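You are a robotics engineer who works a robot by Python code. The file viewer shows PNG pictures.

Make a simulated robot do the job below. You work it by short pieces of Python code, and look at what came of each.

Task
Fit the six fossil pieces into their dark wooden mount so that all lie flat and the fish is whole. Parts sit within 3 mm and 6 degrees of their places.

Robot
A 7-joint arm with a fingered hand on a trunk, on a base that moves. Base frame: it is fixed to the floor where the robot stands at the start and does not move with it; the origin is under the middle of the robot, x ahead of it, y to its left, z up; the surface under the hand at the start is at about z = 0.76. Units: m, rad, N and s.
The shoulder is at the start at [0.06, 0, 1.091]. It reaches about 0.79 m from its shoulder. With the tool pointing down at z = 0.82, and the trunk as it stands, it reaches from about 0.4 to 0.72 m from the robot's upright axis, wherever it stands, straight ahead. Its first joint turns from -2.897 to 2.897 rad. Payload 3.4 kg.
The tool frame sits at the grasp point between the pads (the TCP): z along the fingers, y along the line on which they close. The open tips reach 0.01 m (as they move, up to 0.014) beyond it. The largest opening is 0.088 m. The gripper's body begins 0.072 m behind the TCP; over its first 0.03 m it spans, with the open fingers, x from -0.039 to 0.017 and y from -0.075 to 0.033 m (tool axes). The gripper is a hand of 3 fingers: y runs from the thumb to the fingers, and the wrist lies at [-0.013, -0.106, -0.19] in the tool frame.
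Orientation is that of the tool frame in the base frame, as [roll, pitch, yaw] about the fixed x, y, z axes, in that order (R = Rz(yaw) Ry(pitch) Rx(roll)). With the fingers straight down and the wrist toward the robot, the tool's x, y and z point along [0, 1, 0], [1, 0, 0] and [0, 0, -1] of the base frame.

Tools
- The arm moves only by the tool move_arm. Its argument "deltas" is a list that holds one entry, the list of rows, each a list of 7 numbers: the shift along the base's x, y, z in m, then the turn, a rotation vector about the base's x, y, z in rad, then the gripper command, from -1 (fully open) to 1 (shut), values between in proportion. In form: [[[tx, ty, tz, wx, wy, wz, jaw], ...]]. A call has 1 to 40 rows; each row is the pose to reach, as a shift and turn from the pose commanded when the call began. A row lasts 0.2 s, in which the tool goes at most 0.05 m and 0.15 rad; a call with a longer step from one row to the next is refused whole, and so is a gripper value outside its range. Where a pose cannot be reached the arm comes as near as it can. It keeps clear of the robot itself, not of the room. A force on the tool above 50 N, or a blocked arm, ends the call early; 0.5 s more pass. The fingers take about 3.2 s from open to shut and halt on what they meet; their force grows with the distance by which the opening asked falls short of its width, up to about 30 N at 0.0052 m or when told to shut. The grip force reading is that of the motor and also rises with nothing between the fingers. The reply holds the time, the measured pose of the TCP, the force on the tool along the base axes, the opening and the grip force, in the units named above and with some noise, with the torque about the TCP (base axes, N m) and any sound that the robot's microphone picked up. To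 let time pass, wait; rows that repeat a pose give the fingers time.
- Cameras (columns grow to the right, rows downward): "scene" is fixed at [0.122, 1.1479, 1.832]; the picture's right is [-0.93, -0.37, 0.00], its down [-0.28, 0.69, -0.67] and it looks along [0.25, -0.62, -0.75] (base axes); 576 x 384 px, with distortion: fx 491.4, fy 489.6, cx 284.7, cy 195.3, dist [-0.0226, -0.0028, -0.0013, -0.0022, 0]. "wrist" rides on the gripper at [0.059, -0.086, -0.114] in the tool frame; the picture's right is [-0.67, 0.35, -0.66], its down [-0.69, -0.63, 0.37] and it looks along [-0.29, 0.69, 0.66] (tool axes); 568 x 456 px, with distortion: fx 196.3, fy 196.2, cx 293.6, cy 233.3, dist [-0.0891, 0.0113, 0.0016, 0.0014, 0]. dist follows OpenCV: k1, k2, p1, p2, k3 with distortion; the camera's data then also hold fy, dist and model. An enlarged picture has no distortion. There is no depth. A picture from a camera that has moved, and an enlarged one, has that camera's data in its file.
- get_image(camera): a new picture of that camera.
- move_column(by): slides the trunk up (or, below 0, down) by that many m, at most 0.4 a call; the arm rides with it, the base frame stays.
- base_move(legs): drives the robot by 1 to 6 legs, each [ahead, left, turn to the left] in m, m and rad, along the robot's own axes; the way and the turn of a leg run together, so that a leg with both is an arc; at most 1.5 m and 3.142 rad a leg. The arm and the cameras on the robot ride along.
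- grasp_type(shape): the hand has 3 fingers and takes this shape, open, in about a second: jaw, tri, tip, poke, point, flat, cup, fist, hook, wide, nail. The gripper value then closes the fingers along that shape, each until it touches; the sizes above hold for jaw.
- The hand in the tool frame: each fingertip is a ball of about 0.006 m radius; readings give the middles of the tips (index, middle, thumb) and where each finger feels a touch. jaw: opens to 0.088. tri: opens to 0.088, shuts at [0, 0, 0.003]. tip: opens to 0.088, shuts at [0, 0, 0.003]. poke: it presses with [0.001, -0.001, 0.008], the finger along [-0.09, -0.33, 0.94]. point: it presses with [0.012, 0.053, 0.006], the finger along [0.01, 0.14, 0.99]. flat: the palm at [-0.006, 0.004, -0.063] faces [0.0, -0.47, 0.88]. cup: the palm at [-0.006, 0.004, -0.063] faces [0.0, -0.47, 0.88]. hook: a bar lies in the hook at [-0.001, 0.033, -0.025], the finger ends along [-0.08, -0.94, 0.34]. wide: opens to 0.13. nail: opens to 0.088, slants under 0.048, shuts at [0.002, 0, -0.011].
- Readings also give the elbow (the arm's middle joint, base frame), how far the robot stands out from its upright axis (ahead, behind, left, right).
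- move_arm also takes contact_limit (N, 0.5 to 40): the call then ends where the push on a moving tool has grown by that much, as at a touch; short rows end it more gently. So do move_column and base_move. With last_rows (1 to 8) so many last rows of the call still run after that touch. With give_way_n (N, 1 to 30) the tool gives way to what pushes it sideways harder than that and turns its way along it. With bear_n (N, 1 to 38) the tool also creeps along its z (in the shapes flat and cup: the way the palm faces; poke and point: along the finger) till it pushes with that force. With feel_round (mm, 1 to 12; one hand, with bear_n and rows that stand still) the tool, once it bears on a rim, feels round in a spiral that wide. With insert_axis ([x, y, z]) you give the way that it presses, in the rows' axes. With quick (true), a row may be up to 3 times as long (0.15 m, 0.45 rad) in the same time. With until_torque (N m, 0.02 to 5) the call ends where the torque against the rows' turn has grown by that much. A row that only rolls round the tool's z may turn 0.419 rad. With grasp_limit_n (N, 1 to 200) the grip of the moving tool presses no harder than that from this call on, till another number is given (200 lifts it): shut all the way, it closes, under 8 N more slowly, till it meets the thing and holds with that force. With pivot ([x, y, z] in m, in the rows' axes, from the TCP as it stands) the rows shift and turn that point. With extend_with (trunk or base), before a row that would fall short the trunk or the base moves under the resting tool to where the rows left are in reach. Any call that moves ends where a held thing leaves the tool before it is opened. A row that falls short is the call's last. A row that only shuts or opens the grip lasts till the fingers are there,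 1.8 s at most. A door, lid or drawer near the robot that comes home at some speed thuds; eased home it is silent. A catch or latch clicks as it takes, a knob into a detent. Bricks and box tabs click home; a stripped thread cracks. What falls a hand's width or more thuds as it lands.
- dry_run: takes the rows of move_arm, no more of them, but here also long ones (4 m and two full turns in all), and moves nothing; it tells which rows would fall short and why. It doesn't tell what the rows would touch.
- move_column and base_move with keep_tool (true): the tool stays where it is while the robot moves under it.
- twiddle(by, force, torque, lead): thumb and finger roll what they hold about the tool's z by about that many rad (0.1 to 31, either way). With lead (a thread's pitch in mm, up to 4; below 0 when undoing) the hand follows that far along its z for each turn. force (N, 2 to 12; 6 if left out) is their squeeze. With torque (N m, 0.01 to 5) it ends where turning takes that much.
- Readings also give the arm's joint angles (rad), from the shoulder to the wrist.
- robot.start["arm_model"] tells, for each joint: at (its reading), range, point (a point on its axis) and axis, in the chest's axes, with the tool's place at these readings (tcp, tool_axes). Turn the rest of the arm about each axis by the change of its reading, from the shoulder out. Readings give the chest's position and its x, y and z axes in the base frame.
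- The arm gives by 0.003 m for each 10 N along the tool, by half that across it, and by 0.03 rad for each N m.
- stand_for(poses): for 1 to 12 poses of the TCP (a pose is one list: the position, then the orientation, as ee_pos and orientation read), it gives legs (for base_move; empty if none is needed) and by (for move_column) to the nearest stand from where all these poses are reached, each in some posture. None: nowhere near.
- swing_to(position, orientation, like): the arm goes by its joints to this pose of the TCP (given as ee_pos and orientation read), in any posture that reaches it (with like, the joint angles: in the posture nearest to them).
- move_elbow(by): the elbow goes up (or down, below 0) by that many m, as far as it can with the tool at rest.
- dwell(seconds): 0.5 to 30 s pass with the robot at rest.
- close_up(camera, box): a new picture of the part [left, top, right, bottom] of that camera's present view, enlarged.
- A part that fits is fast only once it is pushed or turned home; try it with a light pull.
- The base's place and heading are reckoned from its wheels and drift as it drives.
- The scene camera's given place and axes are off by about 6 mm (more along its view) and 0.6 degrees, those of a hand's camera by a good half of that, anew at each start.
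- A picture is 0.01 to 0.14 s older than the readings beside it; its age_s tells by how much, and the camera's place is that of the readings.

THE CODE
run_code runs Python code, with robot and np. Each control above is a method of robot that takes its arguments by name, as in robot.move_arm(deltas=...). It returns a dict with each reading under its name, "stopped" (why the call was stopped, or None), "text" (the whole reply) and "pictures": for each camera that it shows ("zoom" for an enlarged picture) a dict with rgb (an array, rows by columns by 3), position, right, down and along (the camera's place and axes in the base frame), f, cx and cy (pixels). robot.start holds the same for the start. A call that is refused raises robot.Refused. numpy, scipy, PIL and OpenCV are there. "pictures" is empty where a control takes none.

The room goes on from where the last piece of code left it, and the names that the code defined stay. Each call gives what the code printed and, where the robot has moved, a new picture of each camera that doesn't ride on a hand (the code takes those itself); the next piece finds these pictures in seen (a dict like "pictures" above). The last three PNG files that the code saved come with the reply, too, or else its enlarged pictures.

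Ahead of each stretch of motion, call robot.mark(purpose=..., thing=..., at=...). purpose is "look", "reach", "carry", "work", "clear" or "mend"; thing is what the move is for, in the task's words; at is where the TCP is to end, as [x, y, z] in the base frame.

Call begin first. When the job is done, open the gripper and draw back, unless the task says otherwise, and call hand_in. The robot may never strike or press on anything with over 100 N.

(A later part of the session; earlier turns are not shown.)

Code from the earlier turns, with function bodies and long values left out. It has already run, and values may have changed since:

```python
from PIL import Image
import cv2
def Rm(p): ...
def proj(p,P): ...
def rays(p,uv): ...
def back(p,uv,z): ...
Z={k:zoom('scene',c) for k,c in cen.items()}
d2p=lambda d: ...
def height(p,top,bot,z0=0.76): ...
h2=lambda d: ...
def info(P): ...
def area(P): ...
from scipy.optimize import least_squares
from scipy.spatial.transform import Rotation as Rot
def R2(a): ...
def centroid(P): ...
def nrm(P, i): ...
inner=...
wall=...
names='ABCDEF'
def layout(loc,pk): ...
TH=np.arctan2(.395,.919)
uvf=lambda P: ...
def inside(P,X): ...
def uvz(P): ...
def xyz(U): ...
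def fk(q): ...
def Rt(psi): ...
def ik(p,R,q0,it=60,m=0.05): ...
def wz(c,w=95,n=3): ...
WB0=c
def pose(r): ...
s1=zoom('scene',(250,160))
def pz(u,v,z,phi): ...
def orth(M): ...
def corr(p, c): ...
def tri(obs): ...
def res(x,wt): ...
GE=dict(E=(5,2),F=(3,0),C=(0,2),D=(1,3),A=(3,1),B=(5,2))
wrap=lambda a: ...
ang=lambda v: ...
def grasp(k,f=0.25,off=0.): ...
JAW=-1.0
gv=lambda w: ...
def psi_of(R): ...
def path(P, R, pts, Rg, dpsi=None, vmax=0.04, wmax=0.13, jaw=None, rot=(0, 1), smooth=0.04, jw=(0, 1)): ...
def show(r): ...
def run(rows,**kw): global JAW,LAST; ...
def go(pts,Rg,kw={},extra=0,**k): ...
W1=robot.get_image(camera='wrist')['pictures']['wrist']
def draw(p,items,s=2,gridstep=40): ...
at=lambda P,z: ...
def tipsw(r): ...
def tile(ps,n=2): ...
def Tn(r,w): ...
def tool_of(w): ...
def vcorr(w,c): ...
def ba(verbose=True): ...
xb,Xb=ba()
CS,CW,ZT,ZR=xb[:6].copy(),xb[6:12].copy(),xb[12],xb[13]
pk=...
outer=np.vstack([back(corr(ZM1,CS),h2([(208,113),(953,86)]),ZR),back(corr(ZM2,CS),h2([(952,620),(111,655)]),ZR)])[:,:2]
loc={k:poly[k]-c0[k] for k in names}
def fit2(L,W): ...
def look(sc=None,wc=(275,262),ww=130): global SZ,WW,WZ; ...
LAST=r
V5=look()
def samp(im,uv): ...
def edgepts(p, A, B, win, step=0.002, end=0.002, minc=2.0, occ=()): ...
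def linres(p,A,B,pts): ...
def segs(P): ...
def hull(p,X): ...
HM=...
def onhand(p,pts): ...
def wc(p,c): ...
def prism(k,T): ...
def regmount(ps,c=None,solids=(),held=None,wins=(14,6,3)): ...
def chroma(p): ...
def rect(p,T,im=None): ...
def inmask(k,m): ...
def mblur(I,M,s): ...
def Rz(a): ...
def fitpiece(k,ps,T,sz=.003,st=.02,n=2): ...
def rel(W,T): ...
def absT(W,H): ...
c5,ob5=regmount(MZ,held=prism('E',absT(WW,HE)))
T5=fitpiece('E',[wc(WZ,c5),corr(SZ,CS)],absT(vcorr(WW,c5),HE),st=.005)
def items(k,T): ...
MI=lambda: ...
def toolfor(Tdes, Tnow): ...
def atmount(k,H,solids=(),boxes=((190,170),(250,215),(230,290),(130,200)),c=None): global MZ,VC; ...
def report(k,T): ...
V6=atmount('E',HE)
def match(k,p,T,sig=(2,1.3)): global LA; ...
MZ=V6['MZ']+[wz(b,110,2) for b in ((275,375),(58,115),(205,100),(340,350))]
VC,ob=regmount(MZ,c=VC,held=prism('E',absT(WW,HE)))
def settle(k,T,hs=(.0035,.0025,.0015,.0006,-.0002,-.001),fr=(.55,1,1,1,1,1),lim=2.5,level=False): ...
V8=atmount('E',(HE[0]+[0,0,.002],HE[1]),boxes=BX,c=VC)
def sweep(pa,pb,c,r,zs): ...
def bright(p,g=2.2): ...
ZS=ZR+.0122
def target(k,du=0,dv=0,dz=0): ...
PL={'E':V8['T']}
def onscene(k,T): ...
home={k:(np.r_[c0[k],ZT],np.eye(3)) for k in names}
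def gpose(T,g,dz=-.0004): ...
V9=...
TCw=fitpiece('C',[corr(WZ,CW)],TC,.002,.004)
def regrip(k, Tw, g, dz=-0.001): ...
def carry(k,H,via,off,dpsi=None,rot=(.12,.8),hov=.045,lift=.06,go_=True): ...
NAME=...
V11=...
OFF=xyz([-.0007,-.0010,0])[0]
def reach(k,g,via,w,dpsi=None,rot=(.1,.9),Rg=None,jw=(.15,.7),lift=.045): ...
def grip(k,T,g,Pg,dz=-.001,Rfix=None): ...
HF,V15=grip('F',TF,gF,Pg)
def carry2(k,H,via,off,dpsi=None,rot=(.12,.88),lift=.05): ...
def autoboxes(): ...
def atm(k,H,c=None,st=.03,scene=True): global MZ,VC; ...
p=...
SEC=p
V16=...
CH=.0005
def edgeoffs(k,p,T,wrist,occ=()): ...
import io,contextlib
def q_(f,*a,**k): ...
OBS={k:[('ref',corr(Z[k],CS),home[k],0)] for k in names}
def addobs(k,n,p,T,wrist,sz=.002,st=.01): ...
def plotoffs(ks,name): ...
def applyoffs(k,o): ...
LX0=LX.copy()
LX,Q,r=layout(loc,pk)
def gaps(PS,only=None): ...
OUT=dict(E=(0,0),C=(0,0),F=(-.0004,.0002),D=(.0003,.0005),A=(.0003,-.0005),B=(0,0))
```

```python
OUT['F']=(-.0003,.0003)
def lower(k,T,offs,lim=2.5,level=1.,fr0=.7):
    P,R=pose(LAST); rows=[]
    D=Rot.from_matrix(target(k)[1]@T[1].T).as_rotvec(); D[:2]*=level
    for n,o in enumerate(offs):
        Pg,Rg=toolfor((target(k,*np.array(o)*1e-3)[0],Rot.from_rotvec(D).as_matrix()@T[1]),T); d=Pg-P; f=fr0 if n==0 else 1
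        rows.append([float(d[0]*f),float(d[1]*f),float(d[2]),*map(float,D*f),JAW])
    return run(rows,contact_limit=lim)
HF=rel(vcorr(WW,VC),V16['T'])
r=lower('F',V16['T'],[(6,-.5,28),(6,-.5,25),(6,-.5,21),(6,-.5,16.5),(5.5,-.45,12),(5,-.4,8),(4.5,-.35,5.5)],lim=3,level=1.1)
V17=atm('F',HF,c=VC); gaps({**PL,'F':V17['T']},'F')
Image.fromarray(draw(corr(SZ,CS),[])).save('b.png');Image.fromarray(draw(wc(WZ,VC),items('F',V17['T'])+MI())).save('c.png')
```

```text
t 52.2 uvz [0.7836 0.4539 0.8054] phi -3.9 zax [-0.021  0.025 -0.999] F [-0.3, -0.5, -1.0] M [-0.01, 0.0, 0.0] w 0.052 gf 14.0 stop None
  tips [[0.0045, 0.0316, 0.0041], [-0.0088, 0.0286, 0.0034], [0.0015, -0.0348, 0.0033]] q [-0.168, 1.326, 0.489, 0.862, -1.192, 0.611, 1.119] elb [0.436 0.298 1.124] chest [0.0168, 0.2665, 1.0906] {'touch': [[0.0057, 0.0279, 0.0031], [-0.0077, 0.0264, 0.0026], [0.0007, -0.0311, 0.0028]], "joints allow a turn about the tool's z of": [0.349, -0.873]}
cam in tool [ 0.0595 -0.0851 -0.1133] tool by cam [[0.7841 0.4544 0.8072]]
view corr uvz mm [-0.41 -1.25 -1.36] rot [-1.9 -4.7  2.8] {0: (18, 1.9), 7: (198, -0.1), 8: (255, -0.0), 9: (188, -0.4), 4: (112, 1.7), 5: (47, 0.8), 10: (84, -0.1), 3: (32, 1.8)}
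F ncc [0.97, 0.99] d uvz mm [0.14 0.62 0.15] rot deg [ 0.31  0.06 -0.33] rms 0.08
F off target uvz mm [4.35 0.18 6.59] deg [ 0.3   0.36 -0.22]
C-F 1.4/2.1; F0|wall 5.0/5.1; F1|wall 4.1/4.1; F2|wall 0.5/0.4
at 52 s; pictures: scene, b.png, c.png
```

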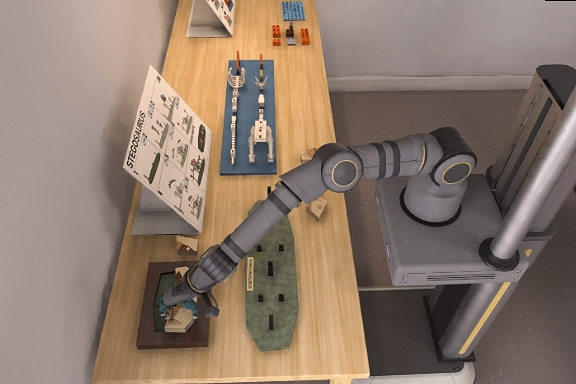

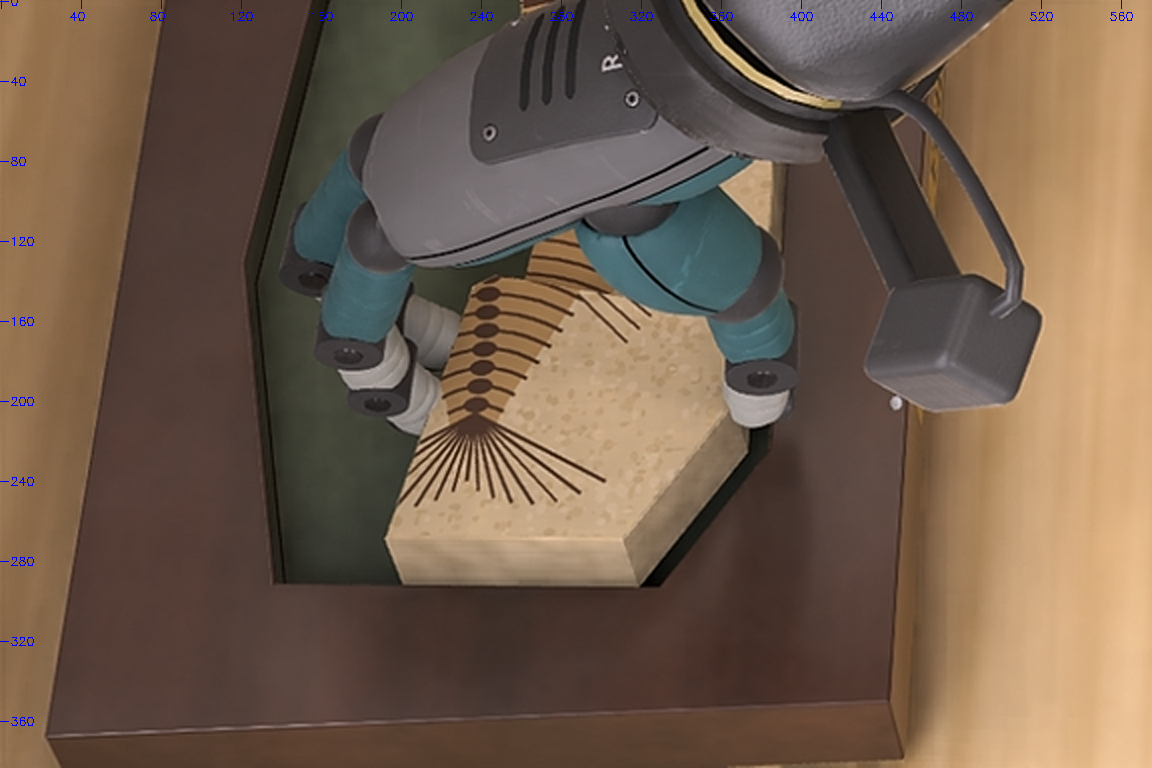

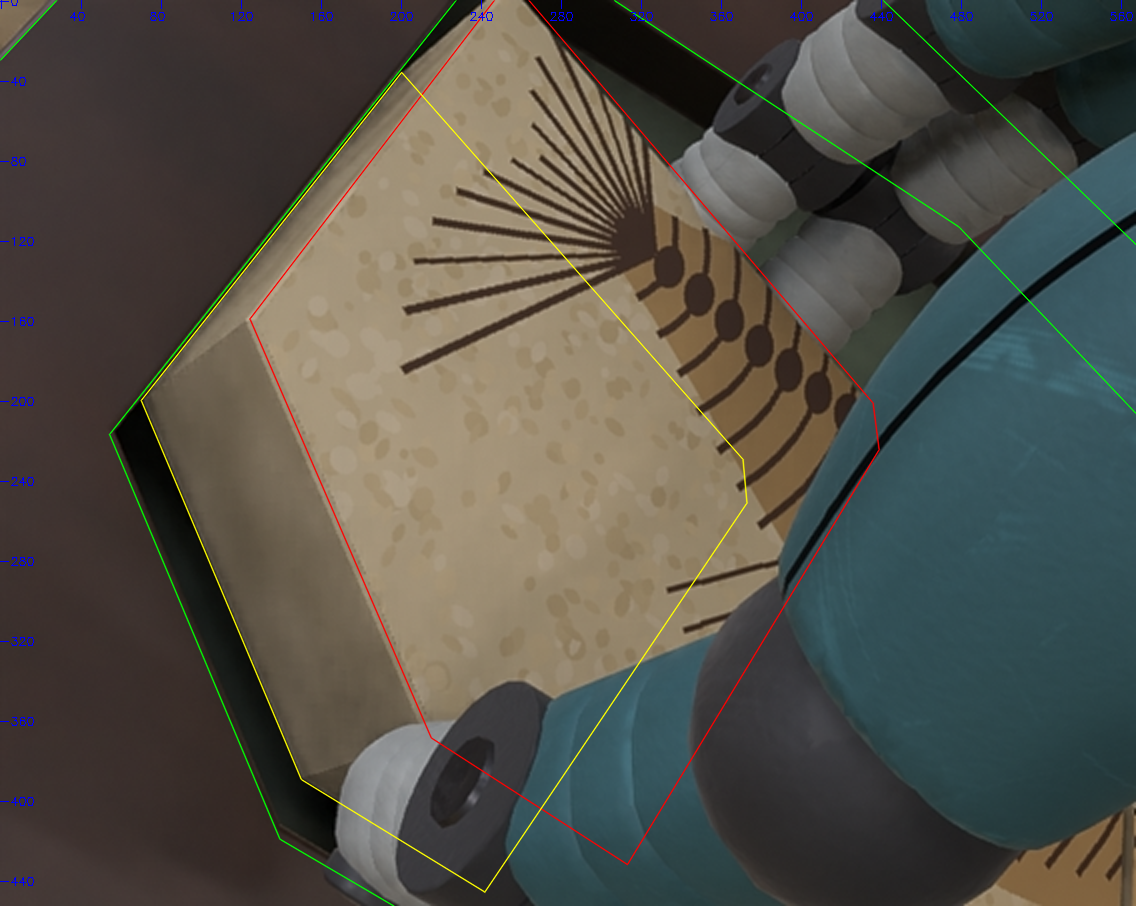

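```python
HF=rel(vcorr(WW,VC),V17['T'])
r=settle('F',V17['T'],hs=(.005,.0035,.002,.001,.0001,-.0007))
V18=atm('F',HF,c=VC); gaps({**PL,'F':V18['T']},'F')
d=V18['T'][0]-target('F')[0]
if np.abs(d).max()<.0008:
    P,R=pose(LAST); robot.mark(purpose='clear',thing=NAME['F'],at=(P+[0,0,.04]).round(4).tolist())
    r=run([[0,0,0,0,0,0,gv(.068)]])
    V19=atm('F',HF,c=VC); PL['F']=V19['T']; gaps(PL)
Image.fromarray(draw(corr(SZ,CS),[])).save('b.png')
```

```text
t 54.4 uvz [0.781  0.4524 0.7994] phi -3.9 zax [-0.019  0.026 -0.999] F [0.0, 1.1, 0.7] M [0.01, -0.01, 0.04] w 0.0521 gf 13.8 stop stopped in row 6: the force on the tool changed by as much as was asked; the commanded pose now lies on the row's line, as far along as the tool got
  tips [[0.0045, 0.0316, 0.0041], [-0.0092, 0.0302, 0.0028], [0.0015, -0.0348, 0.0033]] q [-0.171, 1.319, 0.468, 0.892, -1.206, 0.59, 1.155] elb [0.434 0.299 1.127] chest [0.0167, 0.2665, 1.0906] {'touch': [[0.0055, 0.0275, 0.004], [-0.0072, 0.0254, 0.0032], [0.0012, -0.0305, 0.0029]], "joints allow a turn about the tool's z of": [0.349, -0.873], 'stopped in row 6': "the force on the tool changed by as much as was asked; the commanded pose now lies on the row's line, as far along as the tool got"}
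cam in tool [ 0.0599 -0.0867 -0.1122] tool by cam [[0.7797 0.4535 0.7999]]
view corr uvz mm [-0.04 -0.99 -0.28] rot [-1.7 -3.2  3.1] {0: (15, 2.0), 7: (191, -0.1), 8: (253, -0.0), 9: (188, -0.3), 4: (94, 0.4), 5: (41, 0.8), 10: (87, -0.2)}
F ncc [0.97, 0.99] d uvz mm [-0.02  0.19  0.11] rot deg [-0.17 -0.05  0.06] rms 0.05
F off target uvz mm [ 0.37 -0.23  0.54] deg [ 0.18  0.33 -0.17]
C-F 0.2/0.8; F0|wall 1.1/1.1; F1|wall 1.0/1.0; F2|wall 1.1/1.0
t 55.7 uvz [0.7807 0.4538 0.7994] phi -3.9 zax [-0.019  0.026 -0.999] F [-0.2, 0.3, -0.1] M [-0.01, -0.01, 0.02] w 0.0689 gf 0.0 stop None
  tips [[0.0046, 0.039, 0.0035], [-0.009, 0.04, 0.0027], [-0.0006, -0.0416, 0.0028]] q [-0.173, 1.325, 0.469, 0.887, -1.204, 0.592, 1.152] elb [0.435 0.299 1.124] chest [0.0167, 0.2665, 1.0906] {'mean force': [-0.17, 0.25, -0.24], "joints allow a turn about the tool's z of": [0.349, -0.873]}
cam in tool [ 0.0585 -0.085  -0.1126] tool by cam [[0.7809 0.4533 0.8002]]
view corr uvz mm [-1.03 -0.22 -0.99] rot [-0.5 -2.7  2.9] {0: (15, 2.0), 7: (197, -0.0), 8: (256, 0.0), 9: (189, -0.2), 4: (39, -0.2), 5: (39, 0.7), 10: (84, -0.3)}
F ncc [0.97, 1.0] d uvz mm [-0.31 -0.44  0.51] rot deg [-0.21 -0.3   0.15] rms 0.04
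F off target uvz mm [ 0.26 -0.32  0.51] deg [ 0.23  0.16 -0.09]
C-E 0.8/1.2; C-F 0.2/0.7; E0|wall 0.8/0.8; E1|wall 1.2/0.8; E2|wall 1.3/1.4; C2|wall 1.1/1.0; F0|wall 1.0/1.0; F1|wall 1.0/1.0; F2|wall 1.2/1.1
at 56 s; pictures: scene, b.png
```

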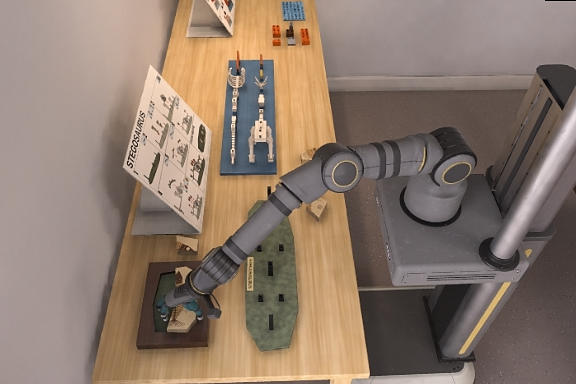

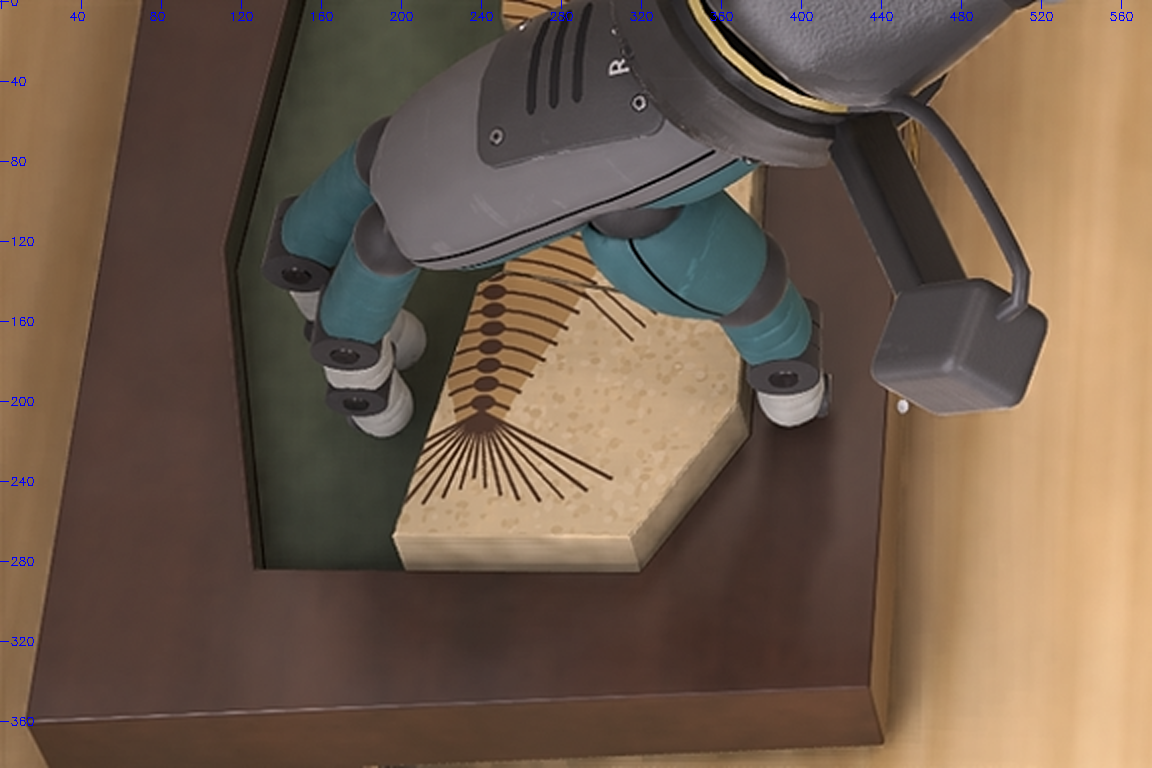

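```python
post=tri([(corr(s1,CS),h2((805,712))),(wc(W1,xb[20:26]),h2((733,328)))]); print('post top',uvz(post))
for k in 'DAB':
    for f,o in ((0,.003),(.25,0),(.5,0),(.25,.003)): print(k,f,o,grasp(k,f,o)[2:],info(loc[k])[0][list(GE[k])])
gD=grasp('D',.05,.003)
if post[2]<.868: TD,Pg,V20=reach('D',gD,[(.66,.36,.885),(.48,.19,.885)],.075)
```

```text
post top [[0.57486669 0.10429437 0.85781941]]
D 0 0.003 (np.float64(0.05816928406146148), array([13.7, 13.5, 31.5, 22. ]), np.float64(-11.9)) [27.2 53.5]
D 0.25 0 (np.float64(0.05859823288317419), array([18.4,  8.8, 29.8, 23.7]), np.float64(-11.9)) [27.2 53.5]
D 0.5 0 (np.float64(0.058557319925971144), array([20.1,  7.1, 31.1, 22.4]), np.float64(-11.9)) [27.2 53.5]
D 0.25 0.003 (np.float64(0.057971704181655107), array([15.4, 11.9, 32.8, 20.7]), np.float64(-11.9)) [27.2 53.5]
A 0 0.003 (np.float64(0.05503914312320157), array([15.1, 36.5, 13.1, 24.7]), np.float64(-8.0)) [51.6 37.8]
A 0.25 0 (np.float64(0.05535095567283915), array([19. , 32.6, 11.1, 26.7]), np.float64(-8.0)) [51.6 37.8]
A 0.5 0 (np.float64(0.05530924752976517), array([19.9, 31.7, 12.1, 25.7]), np.float64(-8.0)) [51.6 37.8]
A 0.25 0.003 (np.float64(0.05493052448704487), array([16. , 35.6, 14.1, 23.7]), np.float64(-8.0)) [51.6 37.8]
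B 0 0.003 (np.float64(0.059116017095435965), array([15.7, 14.7, 25.8, 22.3]), np.float64(-3.2)) [30.4 48.1]
B 0.25 0 (np.float64(0.05927023509940536), array([19.2, 11.2, 23.2, 24.9]), np.float64(-3.2)) [30.4 48.1]
B 0.5 0 (np.float64(0.05926680009763943), array([19.6, 10.8, 23.6, 24.6]), np.float64(-3.2)) [30.4 48.1]
B 0.25 0.003 (np.float64(0.059100864502584324), array([16.2, 14.2, 26.2, 21.9]), np.float64(-3.2)) [30.4 48.1]
D ncc [1.0] d uvz mm [ 0.01 -0.03  0.  ] rot deg [-0.    0.   -0.01] rms 0.01
22 every row is in reach
fingertips at the last pose, as now bent (base frame): [[0.353, 0.234, 0.779], [0.34, 0.237, 0.78], [0.374, 0.311, 0.779]]
t 60.7 uvz [0.439  0.1059 0.8119] phi -131.6 zax [ 0.005 -0.005 -1.   ] F [-0.5, 0.5, 0.9] M [-0.03, -0.01, -0.03] w 0.0746 gf 0.0 stop None
  tips [[0.0047, 0.0439, 0.0035], [-0.0091, 0.0424, 0.0029], [0.0001, -0.0446, 0.0033]] q [0.106, 0.634, -0.028, 2.15, -0.681, 0.881, 2.749] elb [0.36  0.215 1.281] chest [0.0162, 0.2658, 1.0907] {"joints allow a turn about the tool's z of": [2.269, -1.047]}
cam in tool [ 0.059  -0.0878 -0.1136] tool by cam [[0.4409 0.1084 0.8134]]
at 61 s; pictures: scene, b.png, c.png
```

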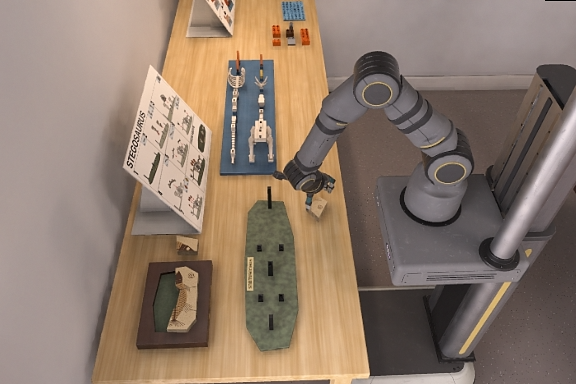

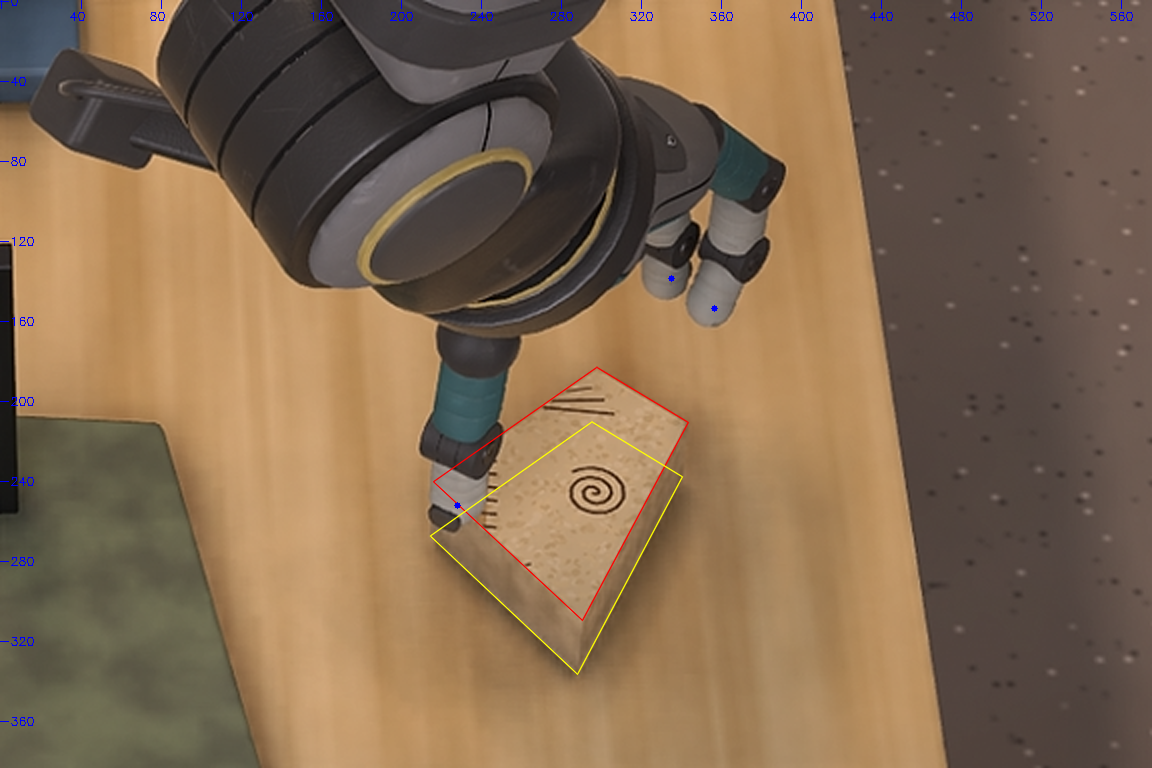

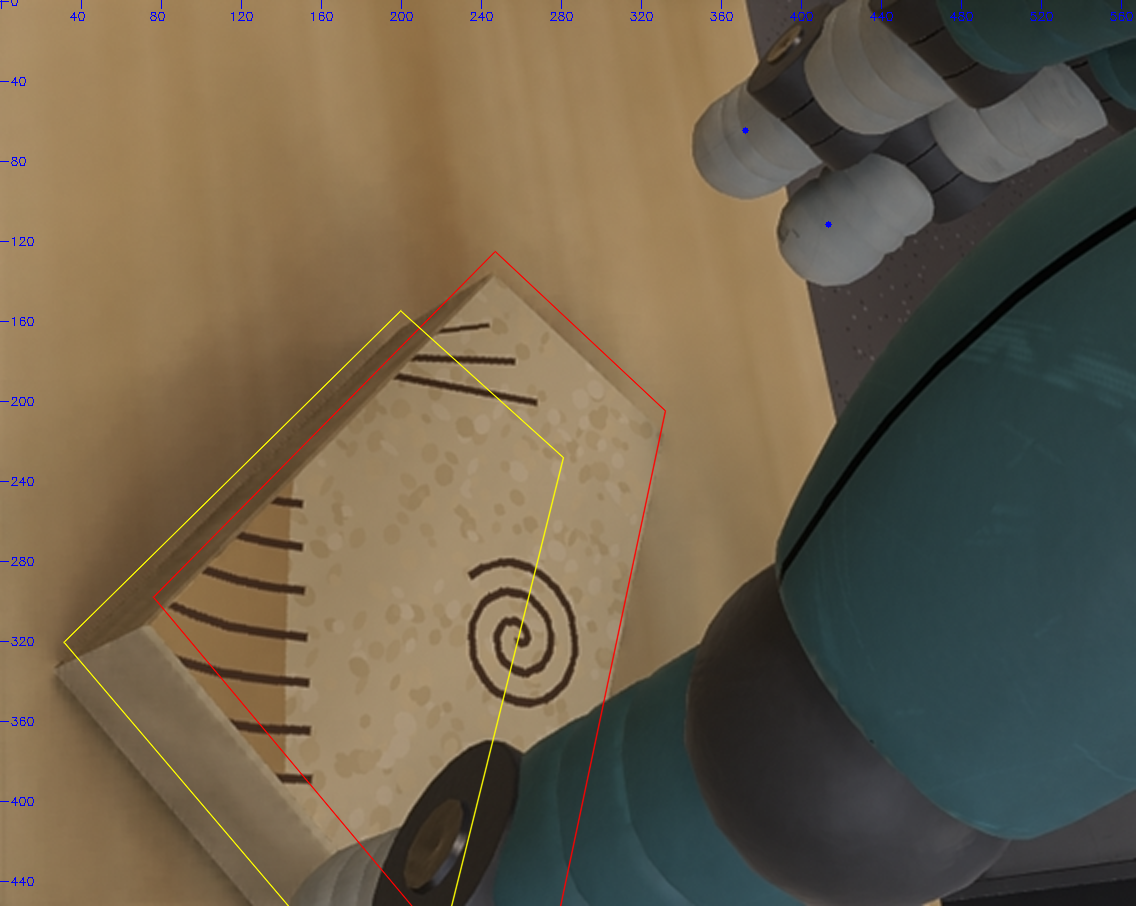

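```python
WZcx=WZ['cx']
TM=np.ones(WZ['rgb'].shape[:2],np.uint8); cv2.fillPoly(TM,[(np.array([(1140,190),(865,385),(770,560),(700,625),(560,680),(520,655),(365,705),(280,910),(1140,910)])/2).astype(np.int32)],0)
def chroma(p):
    im=cv2.GaussianBlur(p['rgb'].astype(np.float32),(0,0),1.); m=((im[...,0]-im[...,2])/(im[...,0]+1)>.17).astype(np.uint8)
    return m*TM if abs(p['cx']-WZcx)<.05 and m.shape==TM.shape else m
Image.fromarray(draw(bright(WW,1.4),[])).save('a.png')
for k in 'ECF':
    T,p=q_(onscene,k,(np.r_[PL[k][0][:2],ZS],Rz(ang(PL[k][1][:,0])))); report(k,T); PL[k]=T; OBS[k].append(('p3',p,T,0))
gaps(PL)
HD,V21=grip('D',TD,gD,Pg)
print((at(loc['D'],0)@HD[1].T+HD[0]).round(4))
```

```text
E off target uvz mm [ 0.51 -0.05 -0.  ] deg [0.   0.   0.09]
C off target uvz mm [ 0.06  0.1  -0.  ] deg [0.   0.   0.34]
F off target uvz mm [ 0.37 -0.58 -0.  ] deg [ 0.   -0.   -0.15]
C-E 0.7/1.0; C-F 0.0/0.6; E0|wall 0.9/0.8; E1|wall 1.3/0.8; E2|wall 1.3/1.4; C2|wall 1.1/1.0; F0|wall 1.1/1.2; F1|wall 1.3/1.3; F2|wall 1.4/1.4
D ncc [0.98] d uvz mm [1.26 2.68 0.94] rot deg [-0.   -0.03 -0.11] rms 0.02
[[0.43978147 0.10769832 0.78319925]] [[0.43844024 0.10694428 0.78200005]]
t 63.6 uvz [0.4396 0.1071 0.7818] phi -132.2 zax [-0.006  0.001 -1.   ] F [0.1, 0.5, 0.7] M [0.0, 0.0, -0.01] w 0.0527 gf 14.2 stop None
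  tips [[0.0053, 0.032, 0.0026], [-0.01, 0.0315, 0.0033], [0.0004, -0.0332, 0.0034]] q [0.122, 0.749, -0.014, 2.101, -0.71, 0.838, 2.801] elb [0.381 0.213 1.259] chest [0.0162, 0.2644, 1.0908] {'mean force': [0.08, -0.18, -0.14], 'touch': [[0.005, 0.0286, 0.003], [-0.0104, 0.0285, 0.0034], [-0.0018, -0.03, 0.004]], "joints allow a turn about the tool's z of": [2.269, -0.698]}
cam in tool [ 0.0571 -0.0865 -0.1118] tool by cam [[0.439  0.1092 0.7819]]
D ncc [0.95] d uvz mm [-1.15  0.65 -0.62] rot deg [ 0.   -0.03 -0.05] rms 0.01
[-0.00344276 -0.00435865 -0.00198712]
[[ 0.0209 -0.0255 -0.0021]
 [ 0.0136  0.0282 -0.002 ]
 [-0.0136  0.0285 -0.0019]
 [-0.0316 -0.0359 -0.0019]]
at 64 s; pictures: scene, a.png, b.png, c.png
```

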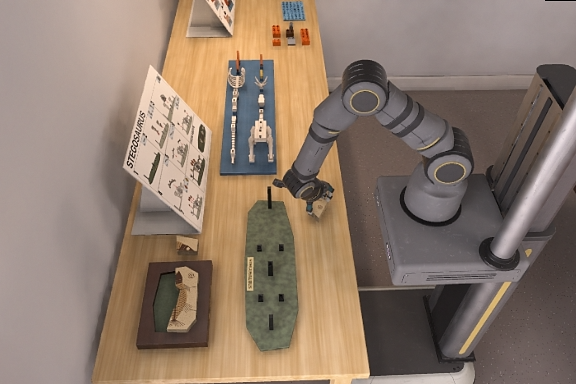

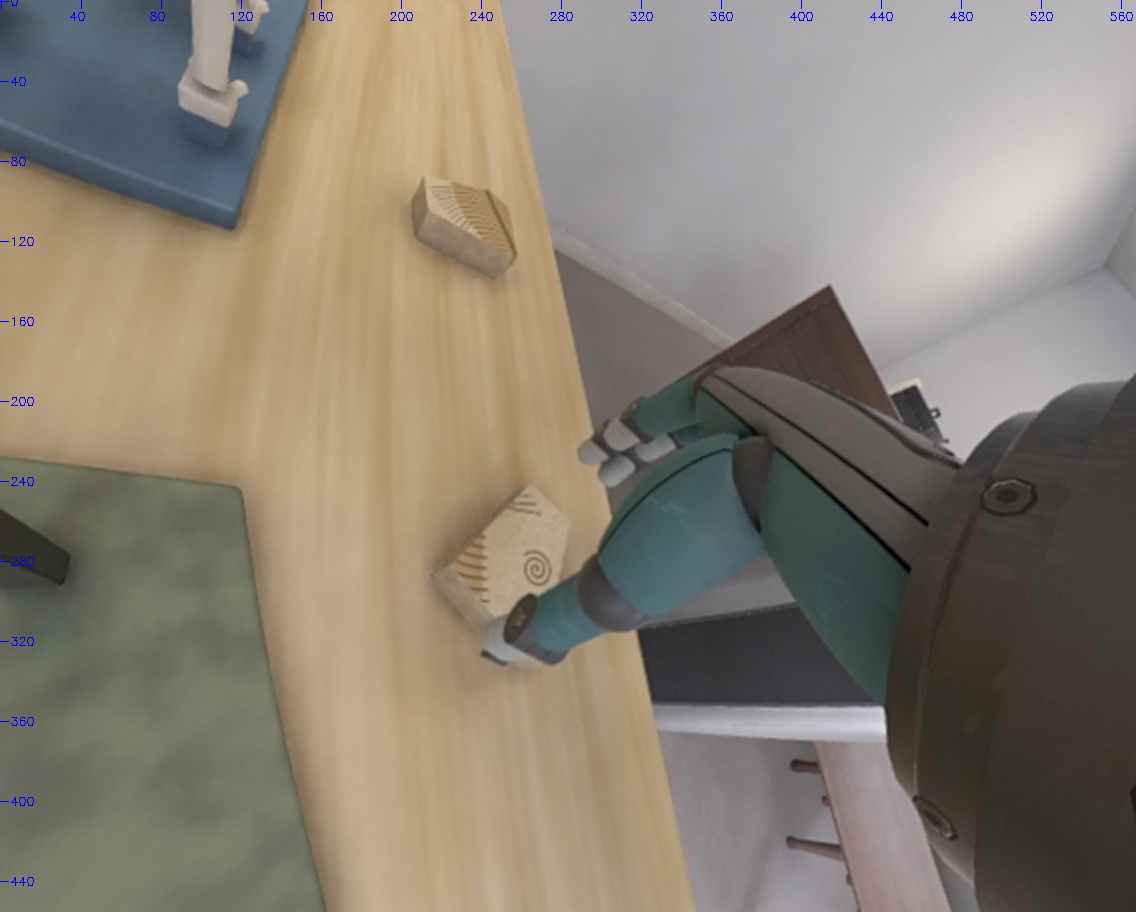

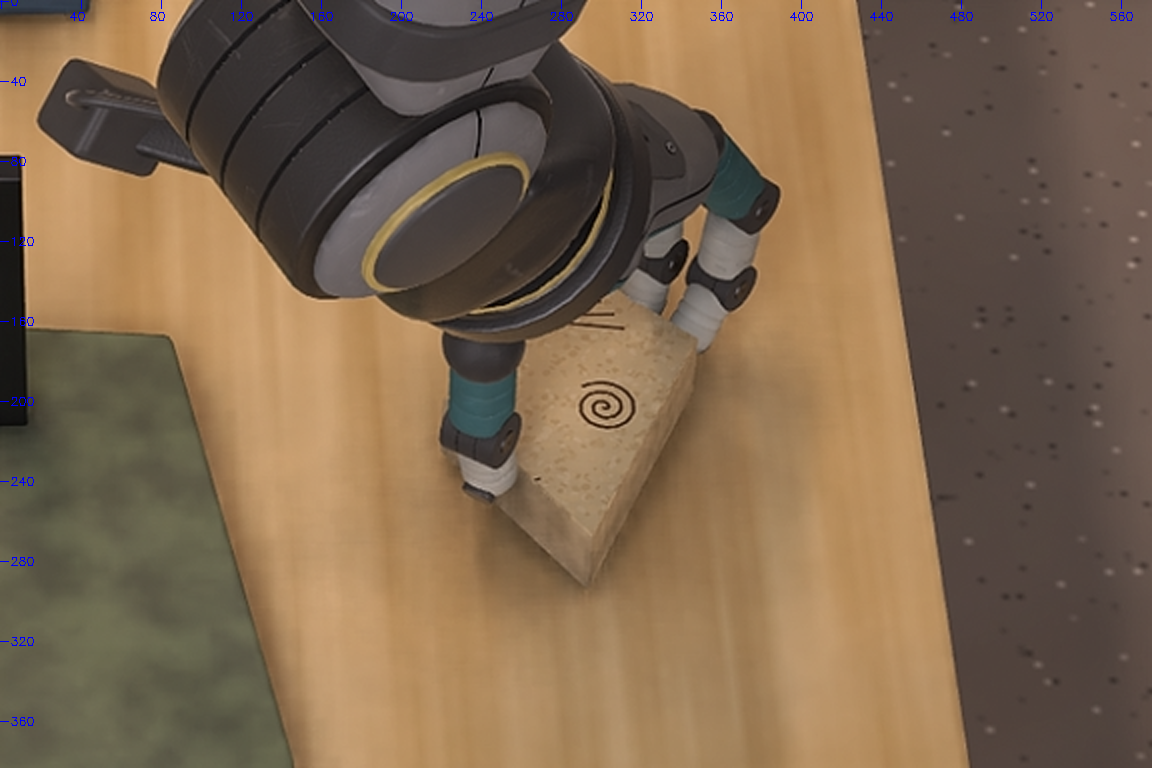

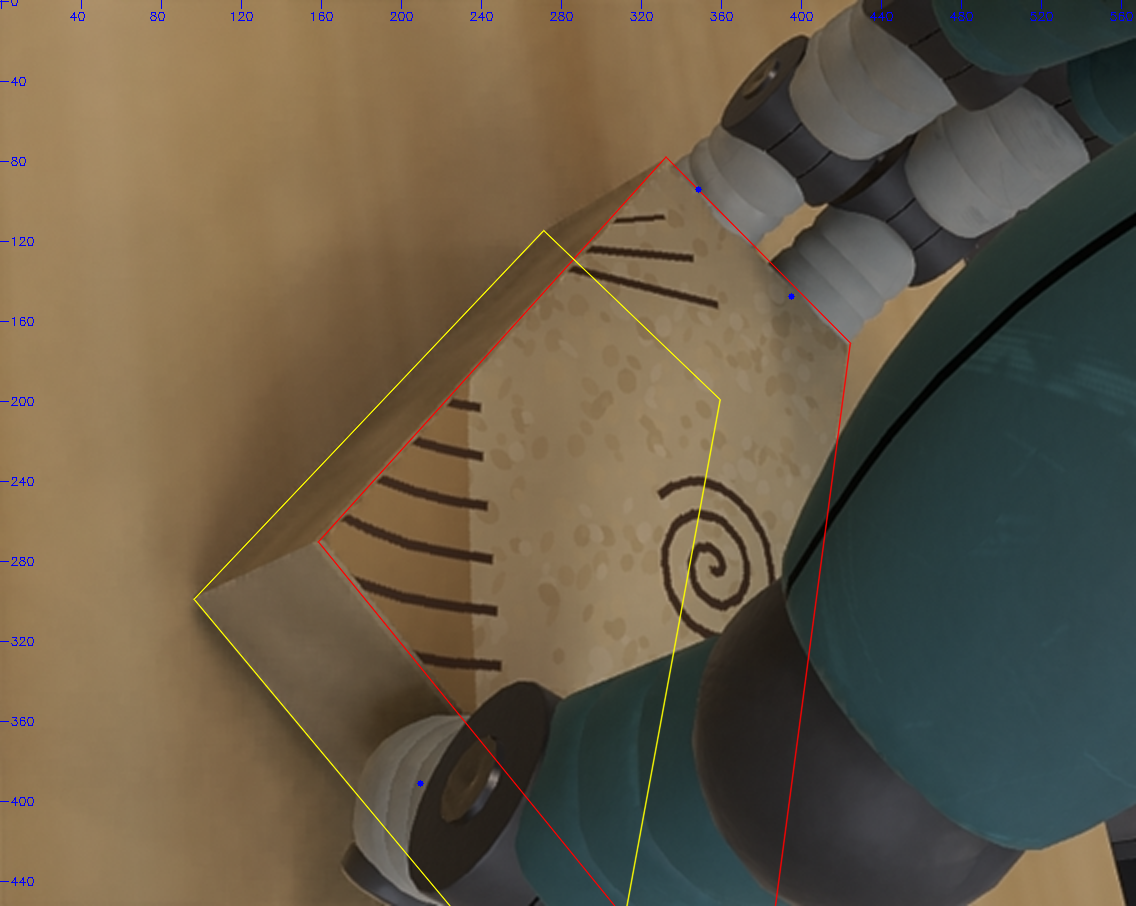

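```python
p=corr(V20['W'],CW)
for uv in h2([(650,628),(785,603)]):
    r_=uvz(rays(p,uv))[0]; o=uvz(p['position'])[0]; print('chest lower edge',[(o+r_*(u-o[0])/r_[0]).round(3).tolist() for u in (.30,.31)])
Sx=corr(robot.get_image(camera='scene')['pictures']['scene'],CS)
print('chest front',uvz(back(Sx,[(377,178),(391,268)],.878)).round(3),uvz(back(Sx,[(390,283)],.82)).round(3))
T=absT(WW,HD); T=(T[0]+OFF+(pose(LAST)[0]-tool_of(WW)[0]),T[1])
Pg,Rg=toolfor(target('D',0,-.008,0),T); print(uvz(Pg),np.degrees(psi_of(Rg)-TH))
step=xyz([.158,-.028,0])[0]; mid=np.r_[(Pg-step)[:2],.895]; P,R=pose(LAST)
rows=path(P,R,[P+[0,0,.07],xyz([.55,.22,.90])[0],mid],Rg,dpsi=np.radians(220),vmax=.035,wmax=.145,rot=(.08,1),smooth=.04)
dr=robot.dry_run(deltas=[rows]); print(len(rows),dr['text'])
```

```text
chest lower edge [[0.3, 0.16, 0.723], [0.31, 0.159, 0.731]]
chest lower edge [[0.3, 0.157, 0.825], [0.31, 0.156, 0.829]]
chest front [[0.282 0.095 0.878]
 [0.294 0.385 0.878]] [[0.287 0.39  0.82 ]]
[[0.82618982 0.45124279 0.79976094]] 87.4295465173493
30 every row is in reach
fingertips at the last pose, as now bent (base frame): [[0.407, 0.733, 0.891], [0.421, 0.739, 0.891], [0.435, 0.674, 0.891]]
at 64 s; pictures: scene
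```

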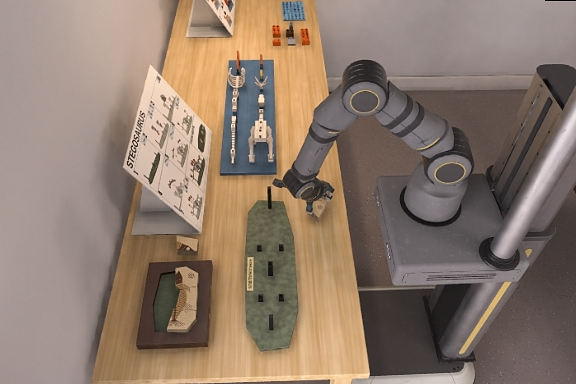

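```python
r_=uvz(rays(p,h2((880,700))))[0]; print('free up to',(o+r_*(.30-o[0])/r_[0]).round(3))
robot.mark(purpose='carry',thing=NAME['D'],at=toolfor(target('D'),T)[0].round(4).tolist())
r=run(rows)
if r['stopped'] is None and r['grasp_force']>8:
    r=robot.base_move(legs=[[0.158,-0.028,0.0]]); LAST=r; show(r)
    b=r['robot x, y, heading']; print(uvf(b[:2]),np.degrees(b[2]-TH))
    V22=look()
    it=MI()+sum([items(k,T) for k,T in PL.items()],[])+items('D',absT(WW,HD))
    Image.fromarray(draw(corr(WW,CW),it)).save('a.png'); Image.fromarray(draw(corr(SZ,CS),it)).save('b.png'); Image.fromarray(draw(corr(WZ,CW),it)).save('c.png')
```

```text
free up to [0.3   0.209 0.857]
t 70.2 uvz [0.6674 0.4792 0.8932] phi 87.3 zax [ 0.01   0.002 -1.   ] F [-0.2, 0.0, -1.4] M [0.0, 0.0, 0.01] w 0.0527 gf 13.9 stop None
  tips [[0.0053, 0.032, 0.0026], [-0.0091, 0.0317, 0.0031], [0.0003, -0.0336, 0.0026]] q [-0.18, 0.937, 0.141, 1.189, -2.498, -0.913, 1.492] elb [0.408 0.286 1.217] chest [0.0169, 0.2653, 1.0891] {'touch': [[0.005, 0.0281, 0.0035], [-0.0092, 0.028, 0.0028], [-0.0001, -0.0304, 0.0028]], "joints allow a turn about the tool's z of": [1.396, -0.524]}
t 71.9 uvz [0.8282 0.4506 0.8942] phi 87.3 zax [ 0.003 -0.    -1.   ] F [0.8, -0.2, -1.1] M [0.0, 0.01, -0.03] w 0.0527 gf 14.0 stop None
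  tips [[0.0053, 0.032, 0.0026], [-0.0091, 0.0317, 0.0031], [0.0003, -0.0336, 0.0026]] q [-0.182, 0.941, 0.141, 1.183, -2.499, -0.918, 1.499] elb [0.567 0.255 1.218] chest [0.1742, 0.3038, 1.0898] {'touch': [[0.0046, 0.0282, 0.0037], [-0.0092, 0.0276, 0.0035], [-0.0001, -0.0301, 0.003]]}
[0.28022151 0.21284245] 0.17521448761612626
cam in tool [ 0.0597 -0.0844 -0.1126] tool by cam [[0.8277 0.4514 0.8951]]
at 72 s; pictures: scene, a.png, b.png, c.png
```

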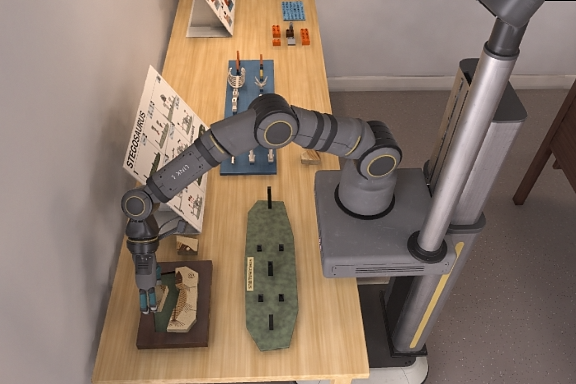

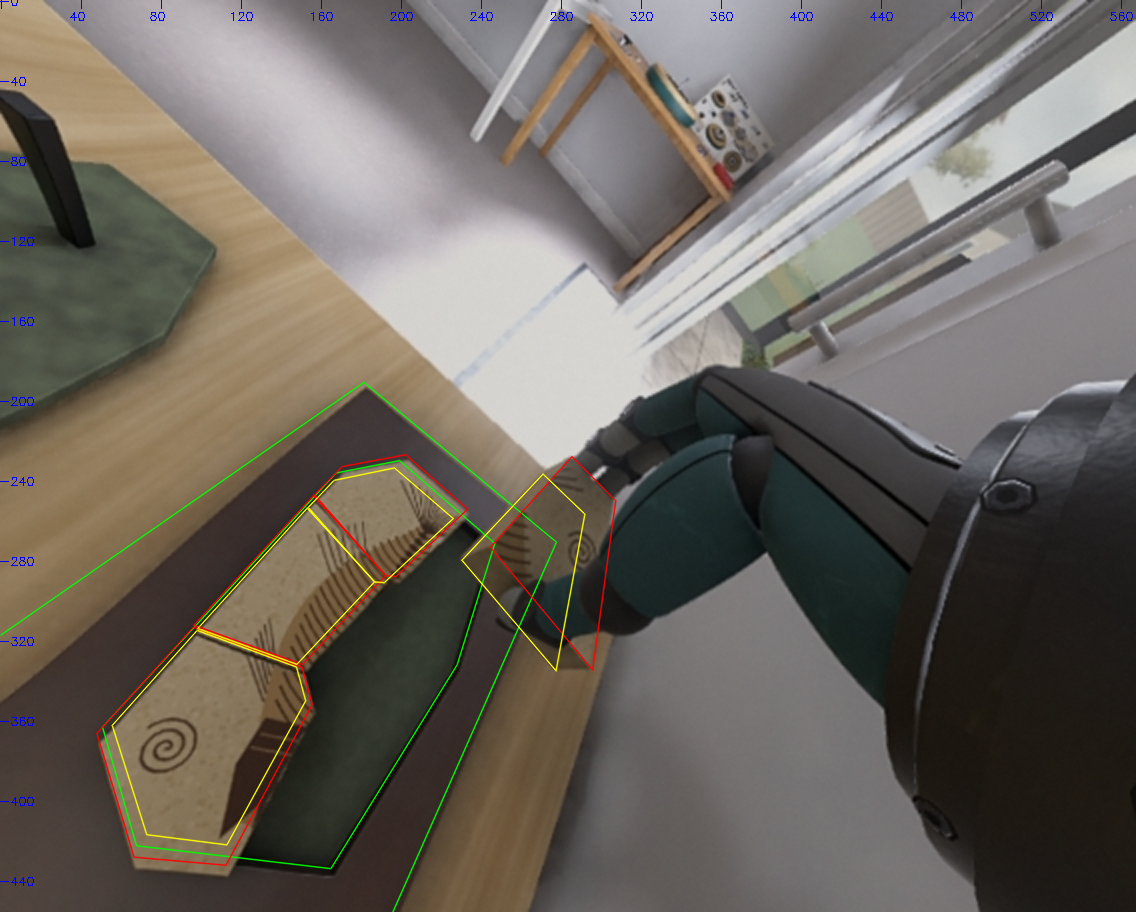

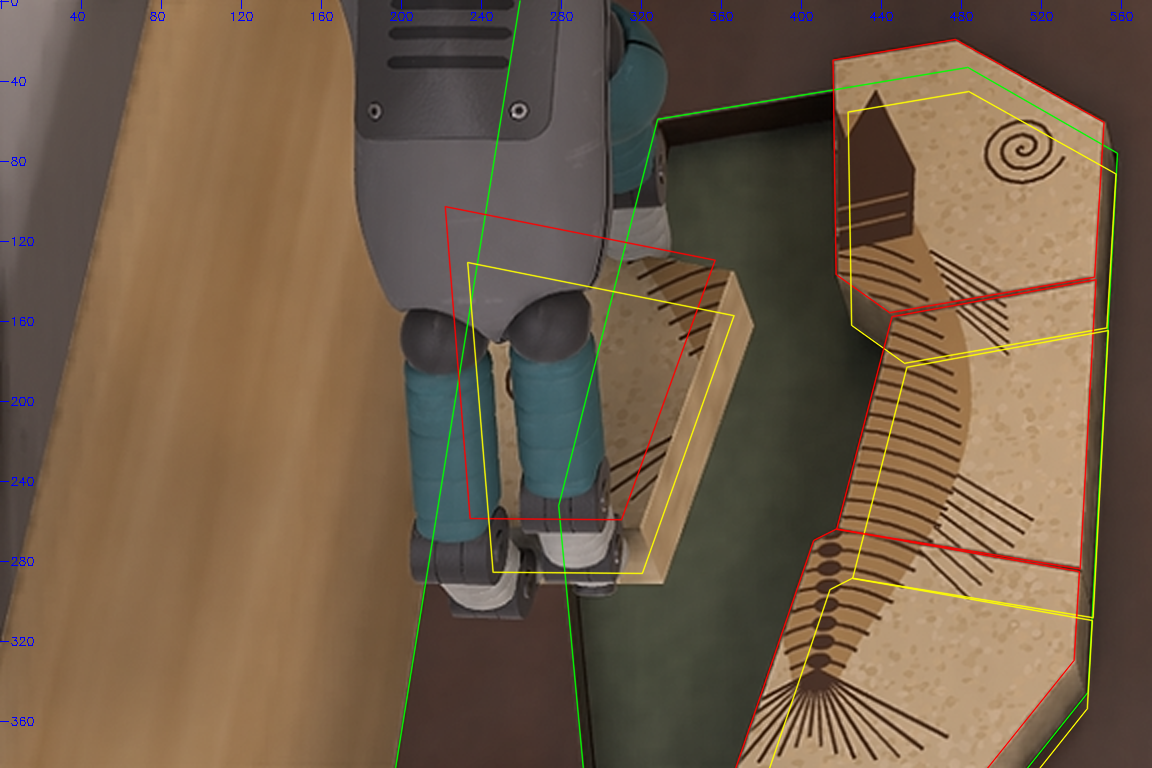

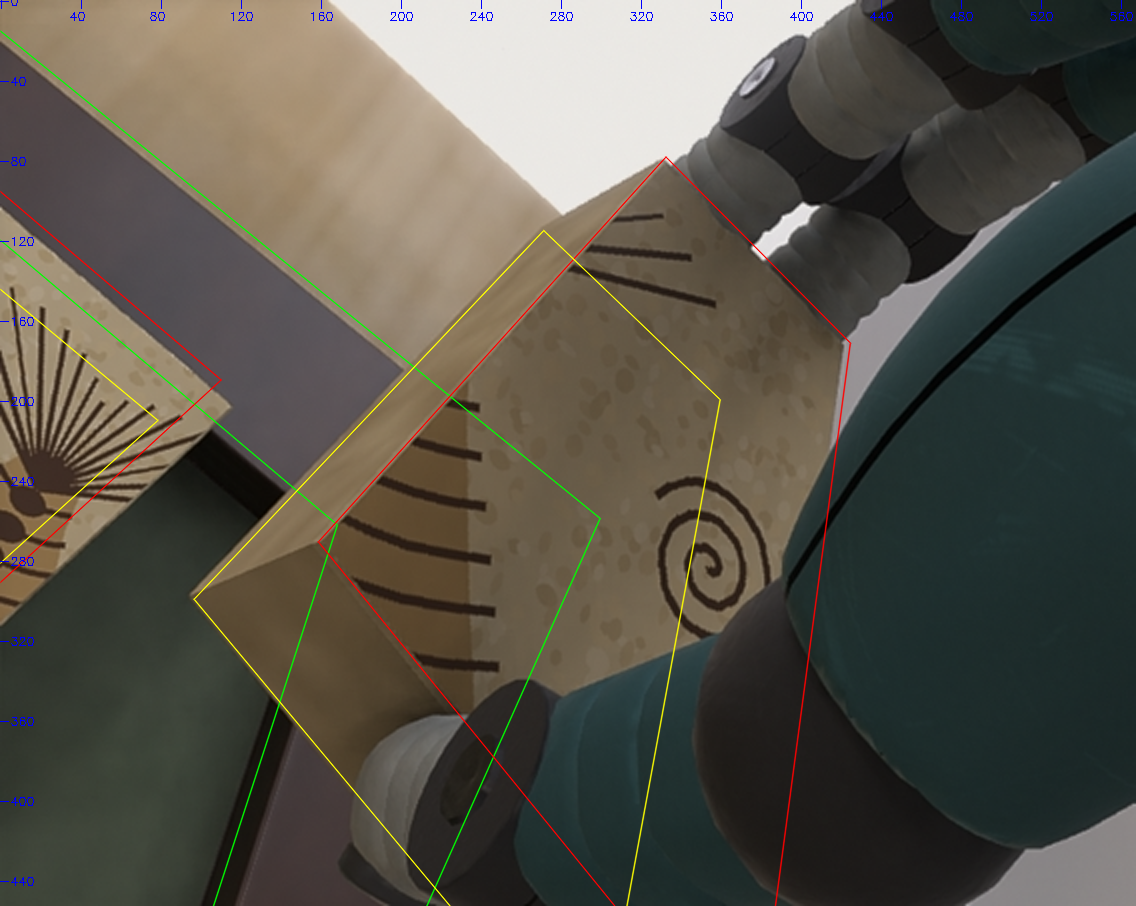

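```python
def fitpiece(k,ps,T,sz=.003,st=.02,n=2,pts=(),eds=()):
    T0=T
    for _ in range(n):
        ms=[match(k,p,T) for p in ps]; el=[]
        for p,i,z,win in eds:
            L=at(loc[k][[i,(i+1)%len(loc[k])]],z); X=L@T[1].T+T[0]; e=edgepts(p,X[0],X[1],win,step=.001,minc=5)
            if len(e)>3: el.append((p,L,e))
        mk=lambda x:(T0[0]+x[:3],Rot.from_rotvec(x[3:]).as_matrix()@T0[1])
        def f(x):
            T=mk(x); sc=lambda p:np.linalg.norm(T[0]-p['position'])/p['f']/1e-4
            return np.concatenate([((proj(p,L@T[1].T+T[0])-uv)*sc(p)).ravel() for p,(L,uv,_) in zip(ps,ms)]+[((proj(p,T[1]@L+T[0])-uv)*sc(p)*.6).ravel() for p,L,uv in pts]+[np.arctan(linres(p,*(L@T[1].T+T[0]),e))*sc(p)*.25 for p,L,e in el]+[[x[2]/sz,x[3]/st,x[4]/st]])
        s=least_squares(f,np.zeros(6),x_scale=1e-3); T=mk(s.x)
    print(k,'ncc',[round(m[2],2) for m in ms],'d uvz mm',(uvz(s.x[:3])[0]*1e3).round(2),'rot deg',np.degrees(uvz(s.x[3:])[0]).round(2),'rms',(s.fun[:-3].std()*.1).round(2))
    return T
OFF=xyz([-.003,.002,0])[0]
V22=atm('D',HD,scene=False)
def checkplaced(ks=None):
    for k in ks or PL:
        u=proj(wc(WW,VC),PL[k][0])[0]
        if 0<u[0]<568 and 0<u[1]<456:
            p=wz((float(np.clip(u[0],71,497)),float(np.clip(u[1],57,399))),140); T=fitpiece(k,[wc(p,VC)],PL[k],1e-5,1e-5); OBS[k].append(('cp',wc(p,VC),T,1))
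checkplaced()
sp=corr(SZ,CS)
T=fitpiece('D',[wc(WZ,VC)],V22['T'],pts=[(sp,np.r_[loc['D'][0],-.0005],h2((733,271))),(sp,np.r_[loc['D'][0],-.02],h2((754,325))),(sp,np.r_[loc['D'][1],-.02],h2((663,583)))]); report('D',T); V22['T']=T
OBS['D'].append(('22w',wc(WZ,VC),T,1)); addobs('D','20w',corr(V20['WZ'],CW),TD,1); addobs('D','21w',corr(V21['WZ'],CW),absT(V21['W'],HD),1); addobs('D','20s',corr(V20['SZ'],CS),TD,0)
plotoffs('DFCE','a.png')
gaps({**PL,'D':target('D')},'D'); gaps({**PL,'D':target('D',0,-.007)},'D')
```

```text
cam in tool [ 0.0597 -0.0844 -0.1126] tool by cam [[0.8277 0.4514 0.8951]]
view corr uvz mm [-2.77  0.88 -0.77] rot [5.5 5.6 3.6] {8: (195, 0.0), 9: (256, -0.0), 4: (28, 0.5), 5: (67, 0.5), 6: (74, 0.2), 10: (76, -0.6), 0: (18, -0.0)}
D ncc [0.95] d uvz mm [-0.12 -0.06 -0.24] rot deg [0.17 0.95 0.19] rms 0.01
D off target uvz mm [-0.63 -6.07 94.33] deg [0.3  1.21 0.28]
E ncc [0.98] d uvz mm [ 0.17 -0.54 -0.  ] rot deg [ 0.    0.   -0.01] rms 0.08
C ncc [0.98] d uvz mm [ 0.24 -0.55  0.  ] rot deg [ 0. -0.  0.] rms 0.02
F ncc [0.97] d uvz mm [ 0.31 -0.49  0.  ] rot deg [ 0.    0.   -0.07] rms 0.01
D ncc [0.95] d uvz mm [ 0.11  0.38 -0.63] rot deg [ 0.48  0.67 -0.16] rms 0.12
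D off target uvz mm [-0.52 -5.69 93.7 ] deg [0.78 1.88 0.12]
D-F 0.7/1.0; D1|wall 0.4/0.2; D2|wall 0.6/0.7
D-F 1.9/2.3; D1|wall 7.4/7.2; D2|wall 2.2/2.2
at 72 s; pictures: a.png
```

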